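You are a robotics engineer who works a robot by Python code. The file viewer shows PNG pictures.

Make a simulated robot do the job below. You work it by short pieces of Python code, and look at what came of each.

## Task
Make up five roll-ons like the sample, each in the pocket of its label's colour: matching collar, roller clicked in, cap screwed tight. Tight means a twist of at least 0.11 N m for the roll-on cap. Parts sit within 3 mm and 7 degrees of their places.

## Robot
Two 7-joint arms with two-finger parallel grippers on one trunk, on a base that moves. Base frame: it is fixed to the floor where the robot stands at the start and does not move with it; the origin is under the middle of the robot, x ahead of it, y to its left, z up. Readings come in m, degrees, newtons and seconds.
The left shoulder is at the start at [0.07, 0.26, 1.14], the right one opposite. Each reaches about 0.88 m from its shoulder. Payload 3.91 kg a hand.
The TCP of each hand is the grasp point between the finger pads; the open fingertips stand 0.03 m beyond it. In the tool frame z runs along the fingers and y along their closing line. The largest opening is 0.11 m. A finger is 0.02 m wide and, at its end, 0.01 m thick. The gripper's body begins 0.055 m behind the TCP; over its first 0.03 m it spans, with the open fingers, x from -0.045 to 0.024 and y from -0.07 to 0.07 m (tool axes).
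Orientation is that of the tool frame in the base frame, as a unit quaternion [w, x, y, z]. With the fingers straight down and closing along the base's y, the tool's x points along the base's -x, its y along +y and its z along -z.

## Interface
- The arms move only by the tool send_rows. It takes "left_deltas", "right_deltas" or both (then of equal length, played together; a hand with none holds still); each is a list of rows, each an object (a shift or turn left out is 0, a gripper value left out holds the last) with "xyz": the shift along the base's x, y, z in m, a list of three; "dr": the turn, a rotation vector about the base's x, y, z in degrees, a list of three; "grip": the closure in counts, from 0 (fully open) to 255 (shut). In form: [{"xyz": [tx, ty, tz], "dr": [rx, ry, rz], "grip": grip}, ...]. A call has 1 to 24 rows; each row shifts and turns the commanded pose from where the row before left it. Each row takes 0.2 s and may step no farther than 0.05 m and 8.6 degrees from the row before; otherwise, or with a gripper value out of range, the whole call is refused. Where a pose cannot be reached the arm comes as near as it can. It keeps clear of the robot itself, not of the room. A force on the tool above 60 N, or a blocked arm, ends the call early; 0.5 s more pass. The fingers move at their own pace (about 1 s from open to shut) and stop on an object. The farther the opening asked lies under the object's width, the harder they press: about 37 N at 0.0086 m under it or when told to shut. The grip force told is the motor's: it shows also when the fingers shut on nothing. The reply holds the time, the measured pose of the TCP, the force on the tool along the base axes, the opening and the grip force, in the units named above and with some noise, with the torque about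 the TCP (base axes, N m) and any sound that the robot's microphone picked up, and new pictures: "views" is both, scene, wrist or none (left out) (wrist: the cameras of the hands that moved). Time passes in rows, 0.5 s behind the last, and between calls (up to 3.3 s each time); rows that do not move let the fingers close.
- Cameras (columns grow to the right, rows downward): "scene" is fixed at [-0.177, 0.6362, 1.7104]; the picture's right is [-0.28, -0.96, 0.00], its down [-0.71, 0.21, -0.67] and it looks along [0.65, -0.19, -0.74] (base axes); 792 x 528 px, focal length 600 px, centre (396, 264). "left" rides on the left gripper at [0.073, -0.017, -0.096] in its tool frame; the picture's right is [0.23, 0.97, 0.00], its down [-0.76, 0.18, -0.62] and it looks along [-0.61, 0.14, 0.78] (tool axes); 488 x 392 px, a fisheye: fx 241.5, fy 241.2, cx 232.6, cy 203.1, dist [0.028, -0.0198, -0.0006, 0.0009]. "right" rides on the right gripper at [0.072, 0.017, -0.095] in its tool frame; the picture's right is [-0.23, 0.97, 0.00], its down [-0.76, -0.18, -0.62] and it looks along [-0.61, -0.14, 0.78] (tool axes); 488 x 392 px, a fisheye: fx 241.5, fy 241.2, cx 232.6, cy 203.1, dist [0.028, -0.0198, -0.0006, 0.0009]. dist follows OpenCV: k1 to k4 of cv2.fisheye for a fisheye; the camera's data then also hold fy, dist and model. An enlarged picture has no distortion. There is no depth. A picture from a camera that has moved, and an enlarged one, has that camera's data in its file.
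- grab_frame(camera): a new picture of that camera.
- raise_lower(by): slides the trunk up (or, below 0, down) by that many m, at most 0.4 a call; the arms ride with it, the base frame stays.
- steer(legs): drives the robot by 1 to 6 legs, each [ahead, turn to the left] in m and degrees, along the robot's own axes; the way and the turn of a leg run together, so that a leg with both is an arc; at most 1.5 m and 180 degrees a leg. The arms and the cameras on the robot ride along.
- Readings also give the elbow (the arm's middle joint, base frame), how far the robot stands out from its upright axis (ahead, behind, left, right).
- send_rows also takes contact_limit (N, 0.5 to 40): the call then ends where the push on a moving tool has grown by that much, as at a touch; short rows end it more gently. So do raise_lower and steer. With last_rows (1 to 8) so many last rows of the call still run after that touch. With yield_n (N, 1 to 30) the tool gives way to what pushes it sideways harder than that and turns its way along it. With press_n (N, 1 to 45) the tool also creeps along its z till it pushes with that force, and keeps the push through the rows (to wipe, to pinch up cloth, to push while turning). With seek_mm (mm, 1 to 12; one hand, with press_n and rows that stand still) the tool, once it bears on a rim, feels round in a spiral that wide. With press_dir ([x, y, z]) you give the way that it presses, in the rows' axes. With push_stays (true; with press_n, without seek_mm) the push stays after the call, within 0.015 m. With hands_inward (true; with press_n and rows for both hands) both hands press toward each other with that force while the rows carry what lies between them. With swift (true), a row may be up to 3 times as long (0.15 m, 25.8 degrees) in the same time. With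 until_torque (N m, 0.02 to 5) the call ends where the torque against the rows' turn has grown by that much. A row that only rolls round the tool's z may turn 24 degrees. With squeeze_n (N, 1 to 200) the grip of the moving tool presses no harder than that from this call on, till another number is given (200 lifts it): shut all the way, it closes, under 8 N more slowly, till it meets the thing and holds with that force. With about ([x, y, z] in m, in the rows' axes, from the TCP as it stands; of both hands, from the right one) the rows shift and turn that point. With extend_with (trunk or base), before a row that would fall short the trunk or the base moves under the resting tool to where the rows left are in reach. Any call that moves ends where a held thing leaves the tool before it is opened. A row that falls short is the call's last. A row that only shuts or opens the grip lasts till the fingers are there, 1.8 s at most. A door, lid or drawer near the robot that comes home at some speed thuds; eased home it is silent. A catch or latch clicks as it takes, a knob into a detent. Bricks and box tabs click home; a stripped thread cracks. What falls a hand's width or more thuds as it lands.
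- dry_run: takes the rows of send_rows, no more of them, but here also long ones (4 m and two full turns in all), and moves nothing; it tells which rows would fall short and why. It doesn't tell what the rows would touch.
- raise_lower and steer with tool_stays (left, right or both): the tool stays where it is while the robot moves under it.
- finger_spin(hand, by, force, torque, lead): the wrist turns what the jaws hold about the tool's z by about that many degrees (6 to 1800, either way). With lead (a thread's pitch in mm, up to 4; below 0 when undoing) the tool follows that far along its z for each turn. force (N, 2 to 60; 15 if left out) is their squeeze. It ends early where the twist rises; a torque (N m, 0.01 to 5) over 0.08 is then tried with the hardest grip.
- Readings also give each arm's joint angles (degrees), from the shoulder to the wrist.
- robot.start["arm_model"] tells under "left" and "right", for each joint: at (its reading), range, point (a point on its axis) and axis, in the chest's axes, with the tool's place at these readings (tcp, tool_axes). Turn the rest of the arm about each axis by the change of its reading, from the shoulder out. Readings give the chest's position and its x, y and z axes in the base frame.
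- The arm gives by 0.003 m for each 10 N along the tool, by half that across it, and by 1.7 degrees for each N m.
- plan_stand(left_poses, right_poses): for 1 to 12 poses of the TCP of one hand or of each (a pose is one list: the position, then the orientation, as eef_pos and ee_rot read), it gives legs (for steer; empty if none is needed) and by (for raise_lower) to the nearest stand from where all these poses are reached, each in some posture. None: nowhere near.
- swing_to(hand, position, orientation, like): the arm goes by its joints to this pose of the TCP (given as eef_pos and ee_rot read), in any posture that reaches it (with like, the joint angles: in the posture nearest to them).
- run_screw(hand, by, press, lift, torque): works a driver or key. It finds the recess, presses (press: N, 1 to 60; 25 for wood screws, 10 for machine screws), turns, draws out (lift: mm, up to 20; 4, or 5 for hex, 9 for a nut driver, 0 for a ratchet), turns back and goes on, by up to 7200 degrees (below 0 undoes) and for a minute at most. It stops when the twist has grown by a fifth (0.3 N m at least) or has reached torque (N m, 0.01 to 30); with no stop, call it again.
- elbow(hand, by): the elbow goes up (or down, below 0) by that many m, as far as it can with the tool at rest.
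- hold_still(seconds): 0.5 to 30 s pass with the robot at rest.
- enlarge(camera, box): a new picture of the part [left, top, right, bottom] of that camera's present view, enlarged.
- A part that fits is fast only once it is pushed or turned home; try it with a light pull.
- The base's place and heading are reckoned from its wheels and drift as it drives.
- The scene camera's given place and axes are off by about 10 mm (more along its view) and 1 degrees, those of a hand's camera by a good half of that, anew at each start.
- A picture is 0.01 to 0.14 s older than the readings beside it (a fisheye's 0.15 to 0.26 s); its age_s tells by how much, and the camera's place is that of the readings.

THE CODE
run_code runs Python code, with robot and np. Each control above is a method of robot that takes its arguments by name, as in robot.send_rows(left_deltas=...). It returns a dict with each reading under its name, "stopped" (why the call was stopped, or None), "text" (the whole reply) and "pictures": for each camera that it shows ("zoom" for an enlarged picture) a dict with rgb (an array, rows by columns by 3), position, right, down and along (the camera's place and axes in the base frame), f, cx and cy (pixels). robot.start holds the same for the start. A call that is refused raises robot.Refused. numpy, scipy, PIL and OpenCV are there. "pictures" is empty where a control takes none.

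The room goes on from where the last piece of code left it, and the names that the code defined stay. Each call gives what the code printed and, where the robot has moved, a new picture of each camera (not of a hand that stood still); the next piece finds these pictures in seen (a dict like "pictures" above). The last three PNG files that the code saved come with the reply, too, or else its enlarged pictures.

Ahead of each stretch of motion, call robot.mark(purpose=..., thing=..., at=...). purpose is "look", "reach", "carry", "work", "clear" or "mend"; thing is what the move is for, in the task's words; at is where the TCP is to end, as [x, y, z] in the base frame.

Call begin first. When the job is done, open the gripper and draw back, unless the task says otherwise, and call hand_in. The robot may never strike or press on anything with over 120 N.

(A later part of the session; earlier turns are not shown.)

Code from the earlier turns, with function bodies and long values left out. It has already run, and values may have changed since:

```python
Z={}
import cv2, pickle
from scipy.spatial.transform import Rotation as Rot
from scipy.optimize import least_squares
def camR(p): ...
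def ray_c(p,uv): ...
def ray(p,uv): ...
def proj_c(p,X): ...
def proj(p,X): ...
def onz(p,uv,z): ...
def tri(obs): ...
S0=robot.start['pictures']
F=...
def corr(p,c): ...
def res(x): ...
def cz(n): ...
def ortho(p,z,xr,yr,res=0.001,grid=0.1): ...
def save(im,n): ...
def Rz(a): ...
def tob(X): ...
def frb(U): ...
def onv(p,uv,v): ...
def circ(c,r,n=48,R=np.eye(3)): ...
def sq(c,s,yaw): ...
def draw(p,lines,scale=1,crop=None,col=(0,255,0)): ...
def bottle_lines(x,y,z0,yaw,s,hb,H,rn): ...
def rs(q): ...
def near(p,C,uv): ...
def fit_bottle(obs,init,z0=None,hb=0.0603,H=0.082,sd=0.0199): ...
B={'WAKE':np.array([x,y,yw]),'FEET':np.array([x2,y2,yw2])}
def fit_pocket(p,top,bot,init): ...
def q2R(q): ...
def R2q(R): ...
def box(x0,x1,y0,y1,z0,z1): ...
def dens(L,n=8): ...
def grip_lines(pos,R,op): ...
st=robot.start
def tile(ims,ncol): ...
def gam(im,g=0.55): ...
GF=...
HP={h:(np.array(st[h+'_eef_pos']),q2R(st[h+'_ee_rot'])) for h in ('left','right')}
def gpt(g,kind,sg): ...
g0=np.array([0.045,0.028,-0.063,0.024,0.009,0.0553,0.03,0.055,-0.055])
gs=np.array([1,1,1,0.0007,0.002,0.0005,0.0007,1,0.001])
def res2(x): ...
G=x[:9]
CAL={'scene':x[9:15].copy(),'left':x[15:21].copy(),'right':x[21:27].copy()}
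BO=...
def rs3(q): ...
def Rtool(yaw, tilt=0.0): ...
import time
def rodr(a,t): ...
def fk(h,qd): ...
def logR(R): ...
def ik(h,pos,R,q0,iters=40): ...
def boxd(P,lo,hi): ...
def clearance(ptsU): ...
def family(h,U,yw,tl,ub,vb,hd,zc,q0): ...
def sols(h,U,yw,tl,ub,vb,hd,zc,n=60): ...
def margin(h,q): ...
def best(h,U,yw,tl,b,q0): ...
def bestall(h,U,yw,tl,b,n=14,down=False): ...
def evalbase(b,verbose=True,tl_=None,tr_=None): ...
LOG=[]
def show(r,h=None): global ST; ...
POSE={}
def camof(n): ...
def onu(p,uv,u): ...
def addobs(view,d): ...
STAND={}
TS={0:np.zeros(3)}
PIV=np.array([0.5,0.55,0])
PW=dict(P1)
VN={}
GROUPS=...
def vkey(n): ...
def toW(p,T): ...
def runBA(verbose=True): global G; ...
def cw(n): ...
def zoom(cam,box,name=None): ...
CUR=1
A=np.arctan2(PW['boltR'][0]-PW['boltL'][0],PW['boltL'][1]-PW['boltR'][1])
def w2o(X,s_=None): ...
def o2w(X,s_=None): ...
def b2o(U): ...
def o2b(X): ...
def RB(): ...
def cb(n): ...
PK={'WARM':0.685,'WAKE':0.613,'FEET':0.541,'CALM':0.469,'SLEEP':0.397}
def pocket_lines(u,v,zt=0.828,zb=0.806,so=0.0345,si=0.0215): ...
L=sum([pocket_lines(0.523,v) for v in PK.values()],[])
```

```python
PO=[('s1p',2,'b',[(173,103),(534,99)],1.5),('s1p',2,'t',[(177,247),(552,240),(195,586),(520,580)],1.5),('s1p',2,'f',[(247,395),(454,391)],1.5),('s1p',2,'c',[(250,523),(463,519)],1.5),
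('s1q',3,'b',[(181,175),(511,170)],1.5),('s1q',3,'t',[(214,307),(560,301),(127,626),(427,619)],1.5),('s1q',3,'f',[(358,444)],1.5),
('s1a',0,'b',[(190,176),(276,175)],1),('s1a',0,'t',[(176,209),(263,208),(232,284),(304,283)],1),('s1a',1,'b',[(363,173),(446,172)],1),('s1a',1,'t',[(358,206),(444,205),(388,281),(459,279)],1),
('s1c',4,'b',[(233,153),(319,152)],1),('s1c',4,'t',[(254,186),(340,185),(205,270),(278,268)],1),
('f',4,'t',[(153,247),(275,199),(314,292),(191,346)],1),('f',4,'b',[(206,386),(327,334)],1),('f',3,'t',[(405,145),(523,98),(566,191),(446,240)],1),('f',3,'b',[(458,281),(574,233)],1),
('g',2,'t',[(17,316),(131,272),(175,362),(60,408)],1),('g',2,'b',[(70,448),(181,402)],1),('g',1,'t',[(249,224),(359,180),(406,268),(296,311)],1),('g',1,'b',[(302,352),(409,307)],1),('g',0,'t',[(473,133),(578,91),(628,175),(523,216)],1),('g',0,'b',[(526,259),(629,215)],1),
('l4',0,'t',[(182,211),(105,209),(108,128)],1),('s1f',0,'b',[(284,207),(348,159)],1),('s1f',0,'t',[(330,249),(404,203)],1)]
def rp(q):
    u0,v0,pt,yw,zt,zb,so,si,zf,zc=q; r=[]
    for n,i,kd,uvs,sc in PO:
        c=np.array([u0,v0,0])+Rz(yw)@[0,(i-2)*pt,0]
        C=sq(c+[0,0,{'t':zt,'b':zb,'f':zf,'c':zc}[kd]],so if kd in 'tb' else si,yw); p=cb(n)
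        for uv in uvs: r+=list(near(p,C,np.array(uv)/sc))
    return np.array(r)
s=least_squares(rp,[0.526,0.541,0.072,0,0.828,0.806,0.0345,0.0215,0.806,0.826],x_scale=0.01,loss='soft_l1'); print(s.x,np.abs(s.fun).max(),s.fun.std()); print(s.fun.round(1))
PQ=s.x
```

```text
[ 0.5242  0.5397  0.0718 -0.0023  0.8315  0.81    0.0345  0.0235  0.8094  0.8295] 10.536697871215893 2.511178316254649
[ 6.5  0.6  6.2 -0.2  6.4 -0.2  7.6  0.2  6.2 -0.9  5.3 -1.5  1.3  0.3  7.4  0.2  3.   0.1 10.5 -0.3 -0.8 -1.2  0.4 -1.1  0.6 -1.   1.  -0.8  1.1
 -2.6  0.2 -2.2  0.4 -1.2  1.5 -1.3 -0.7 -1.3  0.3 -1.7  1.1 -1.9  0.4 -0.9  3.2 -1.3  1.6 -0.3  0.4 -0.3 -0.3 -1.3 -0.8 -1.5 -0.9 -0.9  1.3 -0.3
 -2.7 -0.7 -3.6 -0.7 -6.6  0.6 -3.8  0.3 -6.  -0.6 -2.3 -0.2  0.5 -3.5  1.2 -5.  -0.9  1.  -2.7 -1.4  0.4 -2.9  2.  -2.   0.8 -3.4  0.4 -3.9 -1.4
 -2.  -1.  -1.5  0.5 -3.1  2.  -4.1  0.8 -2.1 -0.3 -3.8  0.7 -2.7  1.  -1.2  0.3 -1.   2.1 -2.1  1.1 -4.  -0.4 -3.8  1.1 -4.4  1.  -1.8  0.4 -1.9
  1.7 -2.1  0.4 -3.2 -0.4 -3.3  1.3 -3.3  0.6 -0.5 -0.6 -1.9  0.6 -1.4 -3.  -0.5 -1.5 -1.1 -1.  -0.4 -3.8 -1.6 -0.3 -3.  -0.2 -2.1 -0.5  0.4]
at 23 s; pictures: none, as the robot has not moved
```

```python
PM=np.r_[frb([PQ[0],PQ[1],0])[:2],PQ[2],A+PQ[3],PQ[4:]]
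def pocket_res(q,camf):
    x0_,y0_,pt,yw,zt,zb,so,si,zf,zc=q; r=[]
    for n,i,kd,uvs,sc in PO:
        c=np.array([x0_,y0_,0])+rodr([0,0,1],yw)@[0,(i-2)*pt,0]
        sz=(so if kd in 'tb' else si)/2
        C=c+[0,0,{'t':zt,'b':zb,'f':zf,'c':zc}[kd]]+np.array([[1,1,0],[-1,1,0],[-1,-1,0],[1,-1,0]])*sz@rodr([0,0,1],yw).T
        UV=proj(camf(n),C)
        for uv in uvs:
            d=UV-np.array(uv)/sc; r.append(d[np.argmin((d**2).sum(1))]/1.0)
    return np.concatenate(r)
def runBA(verbose=True,nfev=20):
    global G,PM
    names=[k for k in F if len({(camof(n),vkey(n)) for n,_,_ in F[k]})>1]
    views=sorted({n for k in names for n,_,_ in F[k]}|{o[0] for o in PO})
    keys=[]; vk={}
    for n in views:
        if camof(n)=='scene': continue
        for i,(c,s_,pp,al) in enumerate(keys):
            if c==camof(n) and s_==STAND.get(n,0) and np.linalg.norm(pp-Z[n]['position'])<0.0015 and np.linalg.norm(al-Z[n]['along'])<0.01: vk[n]=i; break
        else: vk[n]=len(keys); keys.append((camof(n),STAND.get(n,0),Z[n]['position'],Z[n]['along']))
    ns=max(TS)
    for k in names:
        if k not in PW: PW[k]=tri([(cw(n),(u,v)) for n,u,v in F[k]])[0]
    x0=np.r_[G,CAL['scene'],CAL['left'],CAL['right'],np.ravel([TS[i] for i in range(1,ns+1)]),np.zeros(6*len(keys)),np.ravel([PW[k] for k in names]),PM]
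    o1=27+3*ns; o2=o1+6*len(keys); idx={k:i for i,k in enumerate(names)}
    byv={n:[(idx[k],u,v) for k in names for m,u,v in F[k] if m==n] for n in views}
    byv={n:(np.array([a[0] for a in L]),np.array([a[1:] for a in L],float)) for n,L in byv.items() if L}
    memo={}
    def cams(x,n):
        c=camof(n); cc=x[{'scene':9,'left':15,'right':21}[c]:][:6]; s_=STAND.get(n,0) if c!='scene' else 0
        if c!='scene': cc=cc+x[o1+6*vk[n]:][:6]
        T=x[27+3*(s_-1):][:3] if s_ else np.zeros(3); key=(n,cc.tobytes(),T.tobytes())
        if key not in memo:
            p=corr(Z[n],cc); memo[key]=toW(p,T) if s_ else p
        return memo[key]
    def rf(x):
        X=x[o2:-10].reshape(-1,3); r=[]
        for n in byv:
            I,UV=byv[n]; r.append(((proj(cams(x,n),X[I])-UV)/1.5).ravel())
        r.append(pocket_res(x[-10:],lambda n:cams(x,n)))
        r.append(x[9:15]/np.array([.007,.007,.012,.015,.015,.015])); r.append(x[15:21]/np.array([.005,.005,.007,.009,.009,.009])); r.append(x[21:27]/np.array([.005,.005,.007,.009,.009,.009]))
        r.append(x[o1:o2]/np.tile([.0004,.0004,.0004,.0015,.0015,.0015],len(keys)))
        for grp in GROUPS:
            zs=np.array([X[idx[g],2] for g in grp if g in idx])
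            if len(zs)>1: r.append((zs-zs.mean())/0.0003)
        g=x[:9]; cc={}
        for h,n,kind,sg,u,v in GF:
            c=camof(n)
            if n not in cc: cc[n]=corr(Z[n],x[{'scene':9,'left':15,'right':21}[c]:][:6])
            r.append((proj(cc[n],HP[h][0]+HP[h][1]@gpt(g,kind,sg))-(u,v))/(1.5 if kind in 'ab' and n!='sg' else 3))
        r.append((g-g0)/gs)
        return np.concatenate(r)
    s=least_squares(rf,x0,loss='soft_l1',x_scale=0.01,max_nfev=nfev); x=s.x
    G=x[:9]; PM=x[-10:].copy(); CAL.update(scene=x[9:15].copy(),left=x[15:21].copy(),right=x[21:27].copy())
    for i in range(1,ns+1): TS[i]=x[27+3*(i-1):][:3].copy()
    for k in names: PW[k]=x[o2+3*idx[k]:][:3].copy()
    for n in vk: VN[n]=x[o1+6*vk[n]:][:6].copy()
    sd=np.sqrt(np.diag(np.linalg.inv(s.jac.T@s.jac)))
    print('cost',s.cost,len(s.fun)); print('G',G); print(CAL); print('sd',sd[9:o1]); print('TS',TS); print('PM',PM)
    if verbose:
        for n in byv:
            I,UV=byv[n]; e=proj(cams(x,n),x[o2:-10].reshape(-1,3)[I])-UV
            bad=[(names[i],ee.round(1).tolist()) for i,ee in zip(I,e) if np.linalg.norm(ee)>3]
            if bad: print(n,bad)
        print('view noise',[(k[0],x[o1:o2].reshape(-1,6)[i].round(4).tolist()) for i,k in enumerate(keys)])
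        print(pocket_res(PM,lambda n:cams(x,n)).round(1))
t0=time.time(); runBA(); print(time.time()-t0)
for n in ('s1a','s1b','s1c','s1d','s1p','s1q'): print(n,Z[n]['position'],Z[n]['along'],Z[n]['right'],Z[n]['f'],Z[n]['cx'],Z[n]['cy'])
```

```text
cost 141.16438869790778 626
G [ 0.0459  0.0252 -0.0636  0.0237  0.0097  0.0557  0.03    0.0548 -0.0552]
{'scene': array([-0.0006, -0.0002,  0.0144, -0.0292, -0.0033, -0.0016]), 'left': array([-0.0001,  0.005 , -0.0016,  0.0007,  0.0167,  0.0137]), 'right': array([ 0.0064, -0.0085, -0.012 , -0.0004,  0.0135,  0.0014])}
sd [0.002  0.0017 0.0014 0.0017 0.0019 0.0013 0.0002 0.0005 0.0008 0.0022 0.0015 0.0012 0.0002 0.0005 0.0008 0.0019 0.0014 0.0013 0.0013 0.0009 0.0019]
TS {0: array([0., 0., 0.]), 1: array([ 0.0252, -0.0116, -0.0234])}
PM [0.4107 0.6292 0.0716 0.1892 0.8332 0.8118 0.0342 0.0222 0.812  0.8318]
b [('col_purple', [1.3, 4.3]), ('col_red', [0.9, 5.6]), ('col_blue', [0.7, 6.3])]
s1a [('cap_mid', [0.7, 4.5])]
view noise [('left', [-0.0001, -0.0004, 0.0001, 0.003, -0.0008, -0.0005]), ('left', [0.0002, 0.0001, 0.0001, -0.0008, 0.0011, 0.0006]), ('right', [-0.0001, -0.0, 0.0, 0.0006, -0.0009, -0.0003]), ('right', [0.0002, 0.0001, -0.0003, -0.0006, 0.0041, 0.0056]), ('right', [-0.0001, 0.0001, -0.0, 0.0, -0.0005, 0.0002]), ('left', [0.0004, -0.0007, 0.0009, -0.0002, 0.0014, -0.0011]), ('right', [-0.0003, 0.0002, -0.0012, -0.0001, -0.0, -0.0002])]
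[ 0.7  0.6  0.9  0.   0.3  0.3  1.9  1.   0.9 -0.4  0.3 -0.8 -0.5  0.3 -0.2  0.5  1.1  0.   2.4 -0.1 -2.  -0.7 -0.4 -0.4 -0.8 -0.1 -0.1  0.3 -0.3
 -1.7 -1.  -1.2 -1.7 -0.6  0.5  0.  -2.1 -0.1 -0.7 -0.3 -0.4 -0.7 -0.4  0.   2.1 -0.5  1.2  0.7 -0.2  0.6 -0.9 -0.2 -1.6 -0.5 -1.2 -0.2  0.8  0.3
  0.9 -0.5  0.3 -0.6 -3.   1.   0.1  0.6 -2.8 -0.3  1.2  0.1  0.3 -0.1  0.1 -1.5 -2.1  3.9 -3.   1.3 -0.1 -0.5  0.6  0.6  0.6 -0.4 -0.6 -0.7 -2.6
  0.6 -1.3  0.9  0.1 -1.   0.8 -1.9  0.7  0.5 -1.2 -0.9 -0.4 -0.4  0.7  0.8 -0.1  0.8  0.9 -0.1  1.  -1.6 -1.3 -1.3 -0.  -2.3  0.7 -0.   0.1 -0.4
  0.6 -0.4  0.3 -1.1 -1.2 -1.   0.2 -1.5  0.3  1.  -0.9 -0.7 -0.5  0.1 -1.8 -1.1  0.1 -1.7  0.7 -0.5 -1.6 -0.6  1.8 -1.6  1.8 -1.4  1.2  1.5]
6.715121746063232
s1a [0.251  0.596  1.0259] [ 0.8916  0.2051 -0.4035] [-0.2124  0.9768  0.0271] 463.2 570.8 524.6
s1b [0.251  0.596  1.0259] [ 0.8916  0.2051 -0.4035] [-0.2124  0.9768  0.0271] 702.4 253.6 599.6
s1c [0.251  0.596  1.0259] [ 0.8916  0.2051 -0.4035] [-0.2124  0.9768  0.0271] 518.1 -92.7 552.6
s1d [0.251  0.596  1.0259] [ 0.8916  0.2051 -0.4035] [-0.2124  0.9768  0.0271] 440.4 -208.9 430.1
s1p [0.251  0.596  1.0259] [ 0.8916  0.2051 -0.4035] [-0.2124  0.9768  0.0271] 1398.2 227.0 1135.5
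s1q [0.251  0.596  1.0259] [ 0.8916  0.2051 -0.4035] [-0.2124  0.9768  0.0271] 1315.3 -248.8 1125.3
at 23 s; pictures: none, as the robot has not moved
```

```python
A=PM[3]
ZT=0.7998
def refit_bottles():
    for k in BO:
        q,f=fit_bottle([(cb(n),kd,uv) for n,kd,uv in BO[k]],list(tob(PW[k])[:2])+[B[k][2]-A],ZT,hb=0.0603,H=0.0822); BB[k]=np.array([q[0],q[1],(np.degrees(q[2])+45)%90-45]); print(k,BB[k],tob(PW[k]),np.abs(f).max().round(1))
BB={}
BO['WAKE']+=[('s1d','b',(234,152)),('s1d','b',(285,121)),('s1d','m',(340,255)),('lbw','b',(94,224)),('lbw','b',(149,185)),('lbw','t',(277,241)),('lbw','t',(228,318))]
BO['FEET']+=[('s1c','b',(241,338)),('s1c','b',(252,309)),('s1c','b',(293,301)),('s1c','m',(317,436))]
refit_bottles()
PKC={k:tob(np.r_[PM[:2],0])+[0,(i-2)*PM[2],0] for i,k in enumerate(['SLEEP','CALM','FEET','WAKE','WARM'])}; print(PKC)
ZF=0.812; ZP=0.8332
# ---- state
def meas(h,r=None):
    r=r or ST
    return o2b(r[h+'_eef_pos']),RB().T@q2R(r[h+'_ee_rot'])
def chest(r=None):
    r=r or ST
    return o2b(r['chest position']),RB().T@np.array(r['chest axes']).T
def ypt(R):
    # yaw of look direction, tilt, sideways lean
    y=R[:,1]; yaw=np.degrees(np.arctan2(-y[0],y[1])); R0=Rz(-np.radians(yaw))@R
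    return np.round([yaw,np.degrees(np.arctan2(R0[0,2],-R0[2,2])),np.degrees(np.arcsin(y[2]))],2)
CMD={h:meas(h) for h in ('left','right')}
OPN={'left':0.11,'right':0.11}
def g2c(op): return int(np.clip(round(255*(1-op/0.11)),0,255))
# ---- paths
def mkpath(p0,R0,wps,vmax=0.04,wmax=7.0,blend=0.03,acc=0.45,dec=0.35):
    P=[p0]+[np.array(w[0],float) for w in wps]; Rs=[R0]+[w[1] for w in wps]
    # dense samples in (pos, cumulative param)
    n=len(P); segs=[]
    for i in range(n-1):
        rv=logR(Rs[i+1]@Rs[i].T); segs.append(max(np.linalg.norm(P[i+1]-P[i]),np.degrees(np.linalg.norm(rv))/wmax*vmax,1e-5))
    S=np.r_[0,np.cumsum(segs)]
    def lin(s):
        i=min(max(np.searchsorted(S,s,'right')-1,0),n-2); t=(s-S[i])/segs[i]
        return P[i]+(P[i+1]-P[i])*t,Rot.from_rotvec(logR(Rs[i+1]@Rs[i].T)*t).as_matrix()@Rs[i]
    def at(s):
        for i in range(1,n-1):
            b=min(wps[i-1][2] if len(wps[i-1])>2 else blend,segs[i-1]/2,segs[i]/2)
            if b>0 and abs(s-S[i])<b:
                t=(s-S[i]+b)/(2*b); pa,Ra=lin(S[i]-b); pc,Rc=lin(S[i]+b)
                va=logR(Ra@Rs[i].T); vc=logR(Rc@Rs[i].T)
                return (1-t)**2*pa+2*t*(1-t)*P[i]+t*t*pc,Rot.from_rotvec((1-t)**2*va+t*t*vc).as_matrix()@Rs[i]
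        return lin(s)
    L=S[-1]
    for N in range(1,200):
        k=np.arange(N); w=np.minimum(1,np.minimum((k+1)*acc,(N-k)*dec))
        if w.sum()*vmax>=L: break
    ss=np.cumsum(w)/w.sum()*L
    return [at(s) for s in ss[:-1]]+[(P[-1],Rs[-1])]
def torows(p0,R0,path,grips=None):
    rows=[]; Q=RB()
    for i,(p,R) in enumerate(path):
        row={'xyz':(Q@(p-p0)).round(6).tolist(),'dr':(Q@np.degrees(logR(R@R0.T))).round(4).tolist()}
        if grips and i in grips: row['grip']=grips[i]
        rows.append(row); p0,R0=p,R
    return rows
# ---- collision model
def boxpts(x0,x1,y0,y1,z0,z1,d=0.006):
    g=np.meshgrid(*[np.linspace(a,b,max(2,int(np.ceil((b-a)/d))+1)) for a,b in ((x0,x1),(y0,y1),(z0,z1))],indexing='ij')
    P=np.stack([a.ravel() for a in g],1); m=(np.isclose(P,[x0,y0,z0])|np.isclose(P,[x1,y1,z1])).any(1); return P[m]
def campts(h):
    p=S0[h]; pos,R=HP[h]; c=R.T@(p['position']-pos); Rc=R.T@camR(p)
    return boxpts(-.024,.024,-.024,.024,-0.03,0.003)@Rc.T+c
CAMP={h:campts(h) for h in ('left','right')}
def grip_pts(h,op):
    o=op/2; D={}
    fg=np.vstack([boxpts(-.01,.01,o,o+.01,0.008,.03,0.004),boxpts(-.01,.01,o,o+.015,-0.035,0.008),boxpts(-.013,.013,o,o+.017,-0.06,-0.035)])
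    D['finger']=np.vstack([fg,fg*[1,-1,1]])
    D['body']=np.vstack([boxpts(-.024,.024,-.055,.055,-.112,-.055),boxpts(-.045,-.024,-.03,.03,-.12,-.075),boxpts(-.035,.035,-.035,.035,-.19,-.112,0.012)])
    D['cam']=np.vstack([CAMP[h],boxpts(0.03,0.085,-.03,.03,-.135,-.11,0.01)])
    return D
OB={'wall':('b',[-1,0.836,0],[2,2,3]),'back':('b',[0.878,-2,0],[2,2,3]),'table':('b',[0.445,-0.38,0.76],[0.9,0.85,ZT]),
'ledge':('b',[0.677,-0.293,1.12],[0.9,0.184,1.6]),'bracket':('b',[0.865,0.135,1.035],[0.9,0.16,1.13]),'bracket2':('b',[0.865,-0.27,1.035],[0.9,-0.245,1.13]),'handle':('b',[0.22,0.775,0.98],[0.39,0.85,1.09]),
'pkboard':('b',[0.48,0.35,0.79],[0.553,0.73,ZF]),'tray':('b',[0.598,0.362,0.79],[0.70,0.715,0.807]),'pink':('b',[0.715,0.345,0.79],[0.767,0.635,0.817]),'yellow':('b',[0.79,0.43,0.79],[0.845,0.72,0.817]),
'plate':('b',[0.65,-0.21,0.79],[0.865,0.07,0.828]),'brown':('b',[0.46,-0.035,0.79],[0.52,0.252,0.817]),
'orange':('c',[0.826,0.385],0.012,0.866),'geranium':('c',[0.811,0.2116],0.012,0.866),'sampA':('c',[0.5415,-0.1453],0.018,0.926),'sampB':('c',[0.572,-0.1675],0.018,0.92),
'vet':('c',[0.5733,-0.2652],0.012,0.865),'teal':('c',[0.6115,-0.27],0.012,0.865),'lemon':('c',[0.69,-0.316],0.012,0.865),'patch':('c',[0.769,-0.316],0.012,0.865),'white':('c',[0.612,-0.327],0.012,0.865),'lav':('c',[0.483,-0.28],0.012,0.865),'berg':('c',[0.52,-0.35],0.012,0.865)}
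for nm,v in (('L',0.176),('R',0.1164)):
    for i,(u0,u1,zt,up,zp) in enumerate([(0.584,0.642,0.85,0.612,0.875),(0.642,0.699,0.888,0.669,0.915),(0.699,0.756,0.928,0.7265,0.954)]):
        OB['fr%s%d'%(nm,i)]=('b',[u0,v-0.005,0.79],[u1,v+0.005,zt]); OB['peg%s%d'%(nm,i)]=('c',[up,v],0.004,zp)
for k,c in PKC.items(): OB['pk'+k]=('b',[c[0]-.0172,c[1]-.0172,0.79],[c[0]+.0172,c[1]+.0172,ZP])
for k,q in BB.items(): OB[k]=('c',q[:2],0.0141,0.882)
for k in PW:
    if k.startswith('cap'): OB[k]=('c',tob(PW[k])[:2],0.012,0.831)
    if k.startswith('rol'): OB[k]=('c',tob(PW[k])[:2],0.008,0.831)
    if k.startswith('col'): OB[k]=('c',tob(PW[k])[:2],0.0105,0.815)
    if k.startswith('nut'): OB[k]=('c',tob(PW[k])[:2],0.008,0.816)
def sdf(o,P):
    if o[0]=='b':
        d=np.maximum(np.array(o[1])-P,P-np.array(o[2])); return np.linalg.norm(np.maximum(d,0),axis=1)+np.minimum(d.max(1),0)
    d=np.stack([np.linalg.norm(P[:,:2]-o[1],axis=1)-o[2],P[:,2]-o[3]],1); return np.linalg.norm(np.maximum(d,0),axis=1)+np.minimum(d.max(1),0)
HELD={'left':None,'right':None}
def check(h,path,op,skip=(),q0=None,thr=0.02,verbose=True):
    q=np.array(ST[h+'_joint angles'] if q0 is None else q0); c,Rc=chest(); worst={}; qm=(999,0); emax=0
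    for i,(p,R) in enumerate(path):
        D=grip_pts(h,op[i] if np.ndim(op) else op)
        if HELD[h] is not None: D['held']=HELD[h]
        W={k:(v@R.T+p,0) for k,v in D.items()}
        q,e,pts=ik(h,Rc.T@(p-c),Rc.T@R,q); emax=max(emax,e); pts=pts@Rc.T+c
        W['upper']=(np.linspace(pts[1],pts[3],10),0.07); W['fore']=(np.linspace(pts[3],pts[4],10),0.055); W['wrist']=(np.linspace(pts[4],pts[5],4),0.043)
        if margin(h,q)<qm[0]: qm=(round(margin(h,q),1),i,q.round(0))
        for k,(P,r) in W.items():
            lo=P.min(0)-r-thr; hi=P.max(0)+r+thr
            for n,o in OB.items():
                if n in skip: continue
                if o[0]=='c' and (o[1][0]+o[2]<lo[0] or o[1][0]-o[2]>hi[0] or o[1][1]+o[2]<lo[1] or o[1][1]-o[2]>hi[1] or o[3]<lo[2]): continue
                if o[0]=='b' and ((np.array(o[2])<lo)|(np.array(o[1])>hi)).any(): continue
                d=sdf(o,P).min()-r
                if d<thr and d<worst.get((k,n),(9,))[0]: worst[(k,n)]=(round(d,4),i)
    if verbose: print(h,'rows',len(path),'ik err %.4f'%emax,'joint margin',qm,'end q',q.round(0),'elbow',pts[3].round(3),'\n  near:',{k[0]+'/'+k[1]:(float(v[0]),v[1]) for k,v in sorted(worst.items(),key=lambda a:a[1][0])})
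    return q,worst
for h in CMD: print(h,CMD[h][0],ypt(CMD[h][1]))
print(chest())
def bottle_grasp(k,yaw,tilt,zc=0.846,beyond=0.009):
    R=Rtool(yaw,tilt); return np.array([BB[k][0],BB[k][1],zc])-(0.03-beyond)*R[:,2],R
pg,Rg=bottle_grasp('WAKE',BB['WAKE'][2]+90,33)
pre=pg-0.05*Rg[:,2]
path=mkpath(*CMD['left'],[(pre,Rg)])+mkpath(pre,Rg,[(pg,Rg)],vmax=0.015)
check('left',path,0.034,skip=('WAKE',))
```

```text
WAKE [  0.541    0.8002 -39.9438] [0.5403 0.7997 0.8819] 7.7
FEET [ 0.5959  0.7428 14.6826] [0.5957 0.7428 0.8819] 4.5
SLEEP [ 0.7313  0.7719 26.9226] [0.7315 0.7723 0.882 ] 4.9
CALM [ 0.7769 -0.2609 31.8002] [ 0.7769 -0.261   0.882 ] 3.8
WARM [  0.8076   0.2962 -17.0865] [0.8063 0.2957 0.882 ] 4.5
{'SLEEP': array([0.5217, 0.3974, 0.    ]), 'CALM': array([0.5217, 0.4691, 0.    ]), 'FEET': array([0.5217, 0.5407, 0.    ]), 'WAKE': array([0.5217, 0.6123, 0.    ]), 'WARM': array([0.5217, 0.684 , 0.    ])}
left [0.4948 0.528  0.9757] [-11.68  27.     7.54]
right [0.5564 0.1531 0.9748] [30.54 26.89 -7.58]
(array([0.135 , 0.2772, 1.3609]), array([[ 0.9866, -0.1635,  0.    ],
       [ 0.1635,  0.9866,  0.    ],
       [ 0.    ,  0.    ,  1.    ]]))
left rows 16 ik err 0.0001 joint margin (np.float64(9.7), 0, array([ -5.,  11., -19., 134.,   0., -99.,   3.])) end q [ -2.  25.  -7. 102.   7. -76.  47.] elbow [0.157 0.701 1.015] 
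  near: {'finger/wall': (0.0083, 15), 'fore/handle': (0.0125, 10), 'body/wall': (0.0168, 15)}
at 23 s; pictures: none, as the robot has not moved
```

```python
def onvb(p,uv,v):
    o,d=ray(p,uv); return o+d*(v-o[1])/d[1]
def onub(p,uv,u):
    o,d=ray(p,uv); return o+d*(u-o[0])/d[0]
X,e=tri([(cb('w1'),(192,444)),(cb('l7'),(474,294))]); print('keyhole',X,e)
ro=onvb(cb('w1'),(160,411),X[1]); print('rose',ro)
print('bend',onz(cb('w1'),(246,384),ro[2]),'lever',onz(cb('w1'),(270,527),ro[2]))
print('door plane/architrave', [onvb(cb('l7'),(243,388),v) for v in (0.836,0.84,0.845)])
print('table left edge',onz(cb('l5'),(433,100),ZT),onz(cb('bw'),(160,528),ZT),onz(cb('bw'),(40,0),ZT))
zoom('scene',[250,240,340,340],'lh')
save(gam(Z['lh']['rgb']),'o1.png')
```

```text
keyhole [0.364  0.8463 0.9649] [0.0006, 0.0006]
rose [0.364  0.8463 1.0211]
bend [0.3574 0.7923 1.0211] lever [0.2579 0.7976 1.0211]
door plane/architrave [array([0.4922, 0.836 , 0.8141]), array([0.493 , 0.84  , 0.8104]), array([0.494 , 0.845 , 0.8057])]
table left edge [0.4431 0.8359 0.7998] [0.5299 0.838  0.7998] [0.6537 0.8372 0.7998]
at 23 s; pictures: o1.png
```

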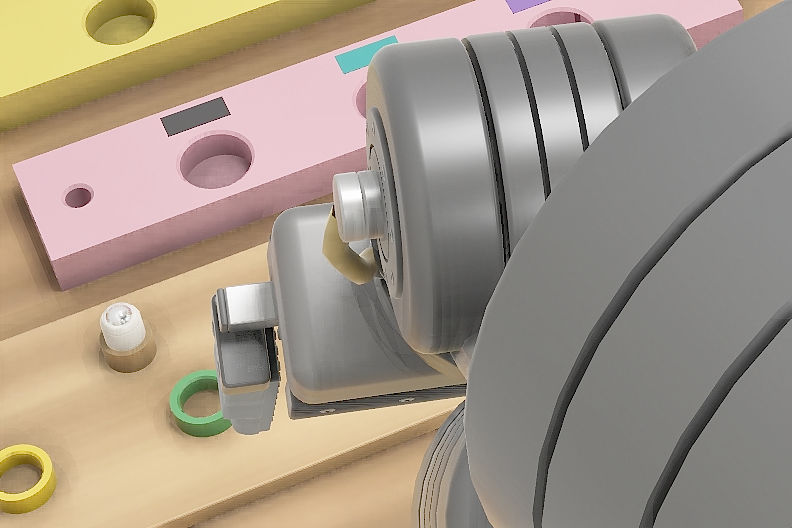

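```python
OB['handle']=('b',[0.23,0.783,1.01],[0.375,0.85,1.032])
def send(paths,grips=None,quiet=False,**kw):
    # paths: {hand: [(p,R),...]}; grips: {hand:{row:count}}
    n=max(len(p) for p in paths.values()); rows={}
    for h,path in paths.items():
        path=list(path)+[path[-1]]*(n-len(path)); rows[h]=torows(*CMD[h],path,(grips or {}).get(h))
    for i in range(0,n,24):
        r=robot.send_rows(**{h+'_deltas':rows[h][i:i+24] for h in rows},**kw)
        global ST; ST=r; LOG.append({k:v for k,v in r.items() if k!='pictures'})
        if r['stopped']: break
    for h,path in paths.items():
        CMD[h]=path[-1] if not r['stopped'] and 'press_n' not in kw else meas(h)
        p,R=meas(h)
        if not quiet: print(h,'U',p,'ypt',ypt(R),'err mm',((p-path[-1][0])*1000).round(1),'deg',np.degrees(logR(R@path[-1][1].T)).round(2),'\n  F',(RB().T@r[h+'_ft_force']).round(1),'T',(RB().T@r[h+'_torque']).round(2),'open',r[h+'_opening'],'gf',r[h+'_grip_force'],'q',r[h+'_joint angles'],'elbow',o2b(r[h+'_elbow']).round(3),'chest z',r['chest position'][2])
    extra=[l for l in r['text'].split('\n') if not l.startswith(('left_','right_','t:','trunk travel','robot x','stands out','chest '))]
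    print('t',r['t'],'stopped:',r['stopped'],extra)
    return r
def mark(purpose,thing,U): robot.mark(purpose=purpose,thing=thing,at=b2o(U).round(4).tolist())
full=mkpath(*CMD['left'],[(pre,Rg)])
mark('reach','WAKE bottle',pg)
check('left',full[:6],0.06)
r=send({'left':full[:6]},{'left':{0:g2c(0.036)}})
```

```text
left rows 6 ik err 0.0000 joint margin (np.float64(9.7), 0, array([ -5.,  11., -19., 134.,   0., -99.,   3.])) end q [ -6.  22. -12. 125.   1. -89.  32.] elbow [0.13  0.678 1.007] 
  near: {}
left U [0.5059 0.6678 0.9346] ypt [23.64 31.23  4.06] err mm [-1.1  1.7 -1.2] deg [-0.09  0.19  0.02] 
  F [0.3 0.4 0.5] T [ 0.01 -0.    0.02] open 0.0353 gf 0.2 q [-6.6, 21.6, -11.6, 125.2, 2.6, -88.8, 29.6] elbow [0.131 0.674 1.003] chest z 1.3608
t 24.4 stopped: None ["left joints allow a turn about the tool's z of: [220.0, -160.0]"]
at 24 s; pictures: scene, left
```

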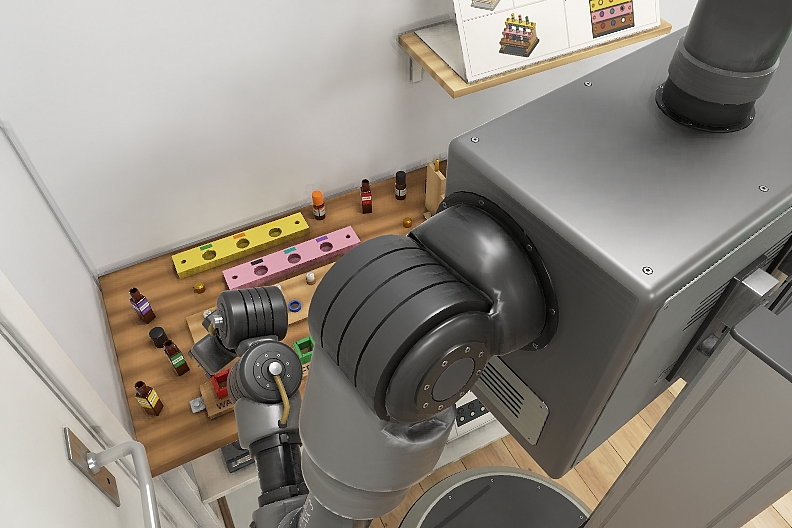

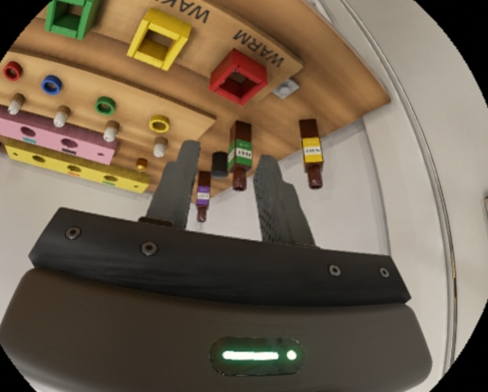

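```python
CAM2T={h:(HP[h][1].T@(S0[h]['position']-HP[h][0]),HP[h][1].T@camR(S0[h])) for h in HP}; print(CAM2T['left'],CAM2T['right'])
CAM2T={'left':(np.array([0.0726,-0.017,-0.0959]),CAM2T['left'][1]),'right':CAM2T['right']}
def tool_from_cam(h,p):
    R=camR(p)@CAM2T[h][1].T; return o2b(p['position']-R@CAM2T[h][0]),RB().T@R
def zat(cam,U,half,name=None,sz=None):
    # enlarge round a bench point; half = half width in px of the plain picture
    p0=robot.grab_frame(camera=cam)['pictures'][cam]; p0['cam']=cam; Z['_']=p0; STAND['_']=CUR; VN.pop('_',None)
    c=proj(cb('_'),np.asarray(U,float)); W,H=(792,528) if cam=='scene' else (488,392); hx=half*(1.5 if cam=='scene' else 1)
    cx=np.clip(c[0],hx,W-hx); cy=np.clip(c[1],half,H-half)
    zoom(cam,[cx-hx,cy-half,cx+hx,cy+half],name or 'z'); VN.pop(name or 'z',None); return cb(name or 'z')
for i in range(3):
    p=robot.grab_frame(camera='left')['pictures']['left']; t=tool_from_cam('left',p); print(t[0],ypt(t[1]),p['age_s'])
print(CMD['left'][0],ypt(CMD['left'][1]))
def blines(q,z0=None,rn=0.0072): return bottle_lines(q[0],q[1],ZT if z0 is None else z0,np.radians(q[2]),0.0199,0.0603,0.0822,rn)
pa=zat('left',[*BB['WAKE'][:2],0.84],45,'t1a'); pb=zat('left',[*PKC['WARM'][:2],0.83],45,'t1b'); pc=zat('left',[*PKC['WAKE'][:2],0.83],45,'t1c'); pd=zat('left',[*BB['FEET'][:2],0.84],45,'t1d')
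L=blines(BB['WAKE'])+blines(BB['FEET'])+sum([pocket_lines(c[0],c[1],ZP,ZF,0.0343,0.0222) for c in PKC.values()],[])
save(tile([draw(p,L) for p in (pa,pb,pc,pd)],2),'o1.png')
```

```text
(array([ 0.0726, -0.0168, -0.0959]), array([[ 0.2289, -0.7606, -0.6075],
       [ 0.9734,  0.1798,  0.1416],
       [ 0.0015, -0.6238,  0.7816]])) (array([ 0.0722,  0.0165, -0.0979]), array([[-0.2282, -0.7623, -0.6056],
       [ 0.9736, -0.1782, -0.1426],
       [ 0.0008, -0.6222,  0.7829]]))
[0.5061 0.6672 0.9349] [23.57 31.2   4.32] 0.205
[0.5061 0.6672 0.9349] [23.57 31.2   4.32] 0.205
[0.5061 0.6672 0.9349] [23.57 31.2   4.32] 0.205
[0.507  0.666  0.9358] [23.63 31.44  4.06]
at 24 s; pictures: o1.png
```

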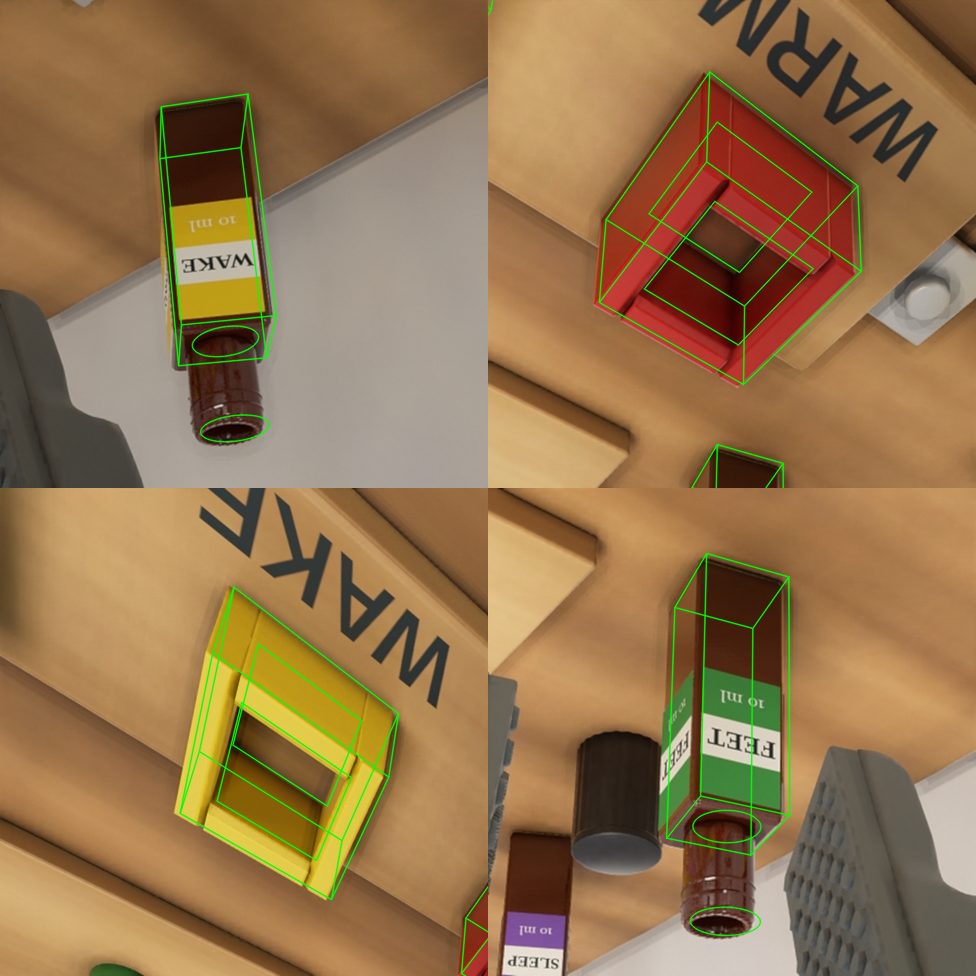

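```python
done=set()
for n in Z:
    if n in POSE and camof(n)!='scene':
        h=camof(n); key=(h,)+tuple(Z[n]['position'])
        if key in done: continue
        done.add(key); R=q2R(POSE[n][h+'_ee_rot']); pos=np.array(POSE[n][h+'_eef_pos'])
        print(n,h,POSE[n]['t'],R.T@(Z[n]['position']-pos),np.degrees(logR((R.T@camR(Z[n]))@CAM2T[h][1].T)).round(2))
for n in ('l1','l4','l7','lt1','r1','r2','rt1'): print(n,Z[n]['position'],Z[n]['along'])
for l in LOG: print(l['t'],l['left_eef_pos'],l['right_eef_pos'],l['chest position'])
```

```text
m2 left 9.3 [ 0.0733 -0.0163 -0.0963] [-0.08  0.09 -0.07]
m3 right 9.3 [ 0.071   0.0185 -0.0957] [-0.07 -0.08 -0.04]
n1 right 14.7 [ 0.0696  0.0189 -0.0969] [-0.04  0.02 -0.12]
n4 left 14.7 [ 0.0732 -0.0163 -0.0964] [-0.1   0.08 -0.09]
s1a left 22.6 [ 0.0736 -0.0162 -0.0963] [-0.13  0.16  0.07]
s1e right 22.6 [ 0.0701  0.0191 -0.0961] [-0.02 -0.21 -0.01]
t1a left 24.4 [ 0.0725 -0.0177 -0.0963] [-0.19  0.03  0.2 ]
l1 [0.3173 0.4309 1.2522] [ 0.6075  0.1432 -0.7813]
l4 [0.3173 0.4309 1.2522] [ 0.6075  0.1432 -0.7813]
l7 [0.3173 0.4309 1.2522] [ 0.6075  0.1432 -0.7813]
lt1 [0.3173 0.4309 1.2522] [ 0.6075  0.1432 -0.7813]
r1 [0.2444 0.0395 1.2538] [ 0.6057 -0.1426 -0.7829]
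r2 [0.2444 0.0395 1.2538] [ 0.6057 -0.1426 -0.7829]
rt1 [0.2444 0.0395 1.2538] [ 0.6057 -0.1426 -0.7829]
3.2 [0.3911, 0.4501, 1.3767] [0.3165, 0.0234, 1.3765] [0.0005, 0.0003, 1.3595]
9.3 [0.396, 0.1898, 0.9749] [0.3155, 0.0207, 1.3776] [0.0005, -0.0004, 1.3596]
14.7 [0.396, 0.1902, 0.9747] [0.3962, -0.1923, 0.9748] [0.0005, -0.0001, 1.3601]
22.6 [0.3599, 0.6199, 0.9757] [0.4991, 0.2665, 0.9748] [0.0611, 0.2989, 1.3609]
24.4 [0.3412, 0.7589, 0.9346] [0.4992, 0.2665, 0.9748] [0.0612, 0.2988, 1.3608]
at 24 s; pictures: none, as the robot has not moved
```

```python
def avgR(Rs): return Rot.from_matrix(np.array(Rs)).mean().as_matrix()
for h,off,vs in (('left',[0.073,-0.0168,-0.096],('m2','n4','s1a','t1a')),('right',[0.0718,0.0172,-0.0952],('m3','n1','s1e'))):
    Rs=[q2R(POSE[n][h+'_ee_rot']).T@camR(Z[n]) for n in vs]+[q2R(st[h+'_ee_rot']).T@camR(S0[h])]
    CAM2T[h]=(np.array(off),avgR(Rs))
    R=camR(S0[h])@CAM2T[h][1].T; HP[h]=(S0[h]['position']-R@CAM2T[h][0],R); print(h,HP[h][0])
PO+=[('t1b',4,'b',[(220,73),(369,187)],1),('t1b',4,'t',[(106,303),(254,388),(372,273)],1),('t1c',3,'b',[(229,100),(397,228)],1),('t1c',3,'t',[(174,326),(329,413),(387,292)],1)]
addobs('t1a',{'WAKE':(229,433)}); addobs('t1b',{'boltL':(438,299)}); addobs('t1d',{'FEET':(231,435),'cap_left':(129,364)})
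runBA(); A=PM[3]
BO['WAKE']+=[('t1a','b',(159,111)),('t1a','b',(247,98)),('t1a','m',(229,433))]
BO['FEET']+=[('t1d','b',(215,69)),('t1d','b',(300,91)),('t1d','m',(231,435))]
refit_bottles()
PKC={k:tob(np.r_[PM[:2],0])+[0,(i-2)*PM[2],0] for i,k in enumerate(['SLEEP','CALM','FEET','WAKE','WARM'])}; print(PKC)
def meas(h,r=None):
    return tool_from_cam(h,robot.grab_frame(camera=h)['pictures'][h])
def send(paths,grips=None,quiet=False,sync=True,**kw):
    global ST
    n=max(len(p) for p in paths.values()); rows={}
    for h,path in paths.items():
        path=list(path)+[path[-1]]*(n-len(path)); rows[h]=torows(*CMD[h],path,(grips or {}).get(h))
    for i in range(0,n,24):
        r=robot.send_rows(**{h+'_deltas':rows[h][i:i+24] for h in rows},**kw)
        ST=r; LOG.append({k:v for k,v in r.items() if k!='pictures'})
        if r['stopped']: break
    for h,path in paths.items():
        p,R=meas(h); CMD[h]=(p,R) if sync or r['stopped'] else path[-1]
        if not quiet: print(h,'U',p,'ypt',ypt(R),'err mm',((p-path[-1][0])*1000).round(1),'deg',np.degrees(logR(R@path[-1][1].T)).round(2),'read-cam',((o2b(r[h+'_eef_pos'])-p)*1000).round(1),'\n  F',(RB().T@r[h+'_ft_force']).round(1),'T',(RB().T@r[h+'_torque']).round(2),'open',r[h+'_opening'],'gf',r[h+'_grip_force'],'q',r[h+'_joint angles'],'elbow',o2b(r[h+'_elbow']).round(3),'chest z',r['chest position'][2])
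    extra=[l for l in r['text'].split('\n') if not l.startswith(('left_','right_','t:','trunk travel','robot x','stands out','chest '))]
    print('t',r['t'],'stopped:',r['stopped'],extra)
    return r
CMD={h:meas(h) for h in CMD}
pg,Rg=bottle_grasp('WAKE',BB['WAKE'][2]+90,33); pre=pg-0.045*Rg[:,2]
path=mkpath(*CMD['left'],[(pre,Rg)],vmax=0.03)
check('left',path,0.036)
```

```text
left [0.3904 0.4478 1.1563]
right [0.3161 0.0222 1.1585]
cost 153.45356770220286 660
G [ 0.0463  0.0254 -0.0638  0.0236  0.0098  0.0559  0.0301  0.0553 -0.0553]
{'scene': array([-0.0021, -0.0023,  0.0123, -0.0298, -0.0012, -0.0011]), 'left': array([-0.0002,  0.0053, -0.002 , -0.0005,  0.0149,  0.0135]), 'right': array([ 0.006 , -0.0071, -0.015 , -0.    ,  0.0108,  0.0019])}
sd [0.0019 0.0016 0.0013 0.0017 0.0019 0.0012 0.0002 0.0005 0.0008 0.0021 0.0013 0.001  0.0002 0.0005 0.0008 0.0018 0.0013 0.0012 0.0009 0.0008 0.0016]
TS {0: array([0., 0., 0.]), 1: array([ 0.0258, -0.0112, -0.0222])}
PM [0.4114 0.6287 0.0718 0.1883 0.8342 0.8128 0.0343 0.0222 0.813  0.8328]
b [('col_purple', [1.2, 4.2]), ('col_red', [0.8, 5.2]), ('col_blue', [0.7, 5.7])]
s1a [('cap_mid', [0.6, 4.5])]
s1c [('cap_left', [-1.3, 2.7])]
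s1d [('WAKE', [-0.6, 4.4])]
t1b [('boltL', [5.5, 0.7])]
view noise [('left', [-0.0001, -0.0002, -0.0003, 0.0028, -0.0011, 0.0002]), ('left', [0.0, 0.0003, -0.0, -0.002, 0.0006, 0.001]), ('right', [-0.0, -0.0, 0.0, 0.0003, -0.0004, -0.0002]), ('right', [0.0001, 0.0001, -0.0002, -0.0004, 0.0028, 0.0051]), ('right', [-0.0, 0.0001, 0.0001, -0.0001, -0.0008, 0.0002]), ('left', [0.0003, -0.0001, 0.0003, -0.0002, 0.0003, -0.0006]), ('right', [-0.0003, -0.0001, -0.0004, 0.0005, -0.0004, -0.0005]), ('left', [0.0001, -0.0002, 0.0001, -0.0001, 0.0013, 0.0])]
[ 0.4  0.7  1.1  0.  -0.2  0.3  2.   1.   0.6 -0.1  0.4 -0.6 -0.4  0.3 -0.2  0.5  1.   0.   2.3 -0.1 -2.  -0.8  0.2 -0.5 -1.  -0.2  0.4  0.2 -0.5
 -1.5 -0.7 -1.  -1.4 -0.6  0.5  0.1 -2.  -0.  -0.7 -0.3 -0.3 -0.6 -0.3  0.1  2.3 -0.4  1.1  0.7 -0.2  0.6 -1.  -0.1 -1.6 -0.5 -1.2 -0.1  0.9  0.4
  1.1 -0.5  0.8 -0.7 -2.9  0.9  0.6  0.5 -2.8 -0.2  1.4  0.2  0.2 -0.   0.2 -1.5 -1.8  4.2 -2.9  1.7 -0.1 -0.3  0.8  0.7  0.5 -0.3 -0.5 -0.7 -2.3
  0.8 -1.2  1.2  0.1 -0.9  1.  -1.8  0.5  0.6 -1.2 -0.9 -0.2 -0.2  0.8  1.1 -0.1  0.9  1.  -0.1  0.8 -1.6 -1.3 -1.3  0.1 -2.2  0.7  0.2 -0.1 -0.3
  0.7 -0.4  0.  -1.1 -1.3 -1.1  0.2 -1.4  0.1  1.2 -1.2 -0.6 -0.6  0.  -1.6 -1.   0.  -1.6  0.5 -0.6 -2.  -0.7  1.4 -1.7  1.4 -1.5  0.8  1.3 -0.8
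  0.7 -1.4  0.8  2.6  1.6 -0.9 -1.3 -1.1  0.8  1.8 -0.9 -1.  -1.8  2.9  0.2 -0.2 -0.3 -0.8 -1.6]
WAKE [  0.5418   0.8007 -40.1029] [0.5412 0.7999 0.8832] 6.3
FEET [ 0.5969  0.7431 14.6617] [0.5959 0.7424 0.8831] 5.0
SLEEP [ 0.7326  0.772  26.8924] [0.7319 0.7722 0.8831] 5.0
CALM [ 0.7782 -0.2641 31.9138] [ 0.7771 -0.263   0.8833] 3.6
WARM [  0.8092   0.296  -16.5407] [0.8067 0.295  0.8832] 3.3
{'SLEEP': array([0.5218, 0.397 , 0.    ]), 'CALM': array([0.5218, 0.4688, 0.    ]), 'FEET': array([0.5218, 0.5405, 0.    ]), 'WAKE': array([0.5218, 0.6123, 0.    ]), 'WARM': array([0.5218, 0.6841, 0.    ])}
left rows 6 ik err 0.0001 joint margin (np.float64(20.0), 0, array([ -6.,  23., -12., 124.,   3., -88.,  33.])) end q [ -3.  27.  -9. 111.  10. -83.  46.] elbow [0.145 0.711 1.02 ] 
  near: {'finger/WAKE': (0.0064, 5)}
at 24 s; pictures: none, as the robot has not moved
```

```python
ZT=0.8008; ZF=PM[5]; ZP=PM[4]; refit_bottles()
pg,Rg=bottle_grasp('WAKE',BB['WAKE'][2]+90,33,zc=0.847); pre=pg-0.048*Rg[:,2]
path=mkpath(*CMD['left'],[(pre,Rg)],vmax=0.03)
r=send({'left':path})
pa=zat('left',[*BB['WAKE'][:2],0.842],60,'t2a')
def flines(h,op=None,pose=None):
    p,R=pose or meas(h); o=(op if op is not None else ST[h+'_opening'])/2
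    return [dens(l,3)@R.T+p for l in box(-.01,.01,o,o+.01,0.0,.03)+box(-.01,.01,-o-.01,-o,0.0,.03)]
save(draw(pa,blines(BB['WAKE'])+flines('left'),2),'o1.png')
```

```text
WAKE [  0.5413   0.8004 -39.9991] [0.5412 0.7999 0.8832] 6.7
FEET [ 0.5962  0.7429 14.6557] [0.5959 0.7424 0.8831] 4.2
SLEEP [ 0.7316  0.7719 26.9049] [0.7319 0.7722 0.8831] 5.0
CALM [ 0.7772 -0.2631 31.9108] [ 0.7771 -0.263   0.8833] 3.6
WARM [  0.8081   0.2955 -17.193 ] [0.8067 0.295  0.8832] 4.1
left U [0.5172 0.7729 0.9043] ypt [50.1  33.01 -0.48] err mm [ 0.1  1.3 -0.5] deg [-0.3  -0.38  0.1 ] read-cam [-0.3 -1.1  0.1] 
  F [-1.1  0.1 -0.3] T [ 0.03 -0.03 -0.03] open 0.0353 gf 0.2 q [-3.6, 26.6, -8.7, 112.0, 10.9, -83.7, 45.8] elbow [0.141 0.711 1.018] chest z 1.3608
t 25.9 stopped: None ["left joints allow a turn about the tool's z of: [330.0, -230.0]"]
at 26 s; pictures: scene, left, o1.png
```

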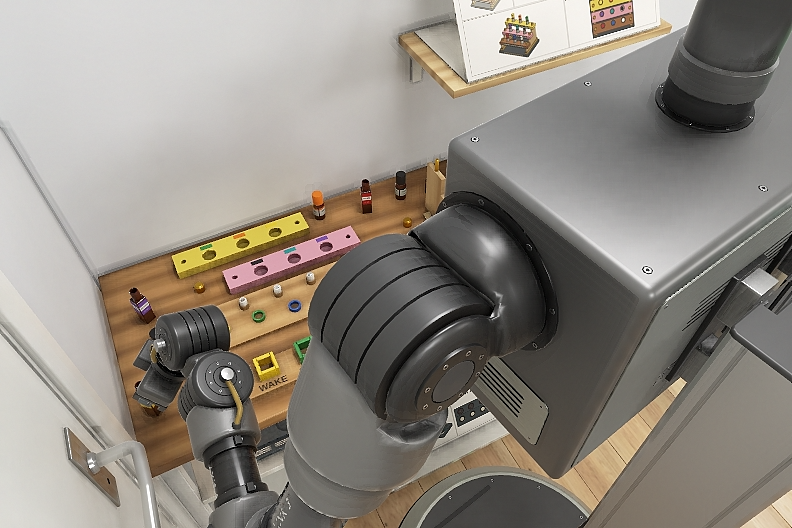

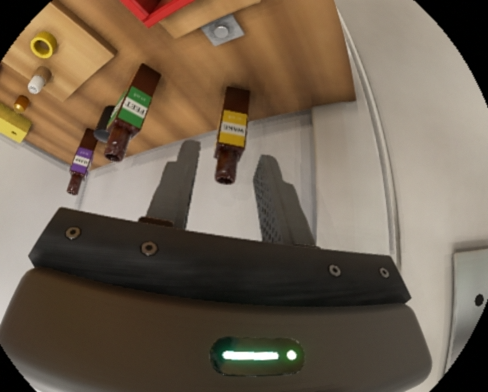

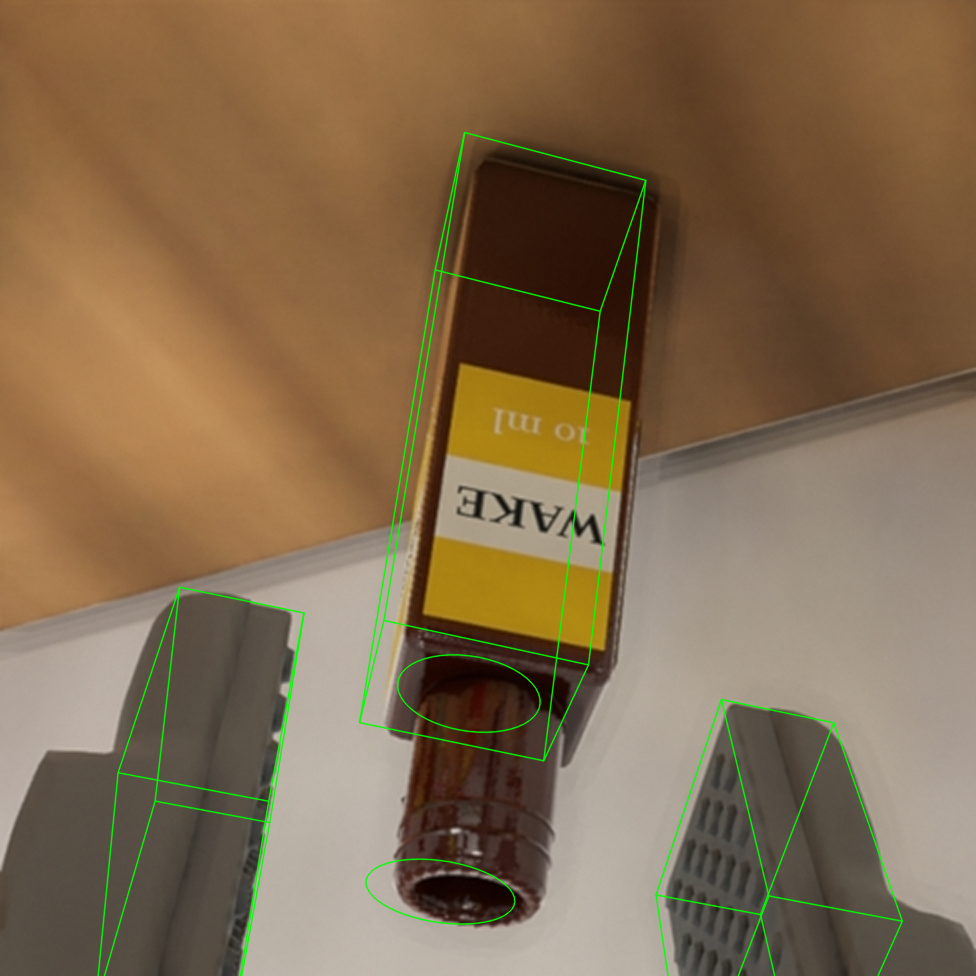

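```python
pb=zat('left',[*BB['FEET'][:2],0.842],55,'t2b'); pc=zat('left',tob(PW['boltL']),45,'t2c'); pd=zat('left',tob(PW['col_yellow']),45,'t2d')
L=blines(BB['WAKE'])+blines(BB['FEET'])+blines(BB['SLEEP'])+sum([pocket_lines(c[0],c[1],ZP,ZF,0.0343,0.0222) for c in PKC.values()],[])+[circ(tob(PW['boltL']),0.0045),circ(tob(PW['col_yellow']),0.0102),circ(tob(PW['rol1']),0.003),circ(tob(PW['cap_left']),0.012)]
ps=zat('scene',[*BB['WAKE'][:2],0.842],35,'t2s')
save(tile([draw(p,L) for p in (pb,pc,pd)]+[draw(ps,L+flines('left'))[20:508,150:638]],2),'o1.png')
```

```text
at 26 s; pictures: o1.png
```

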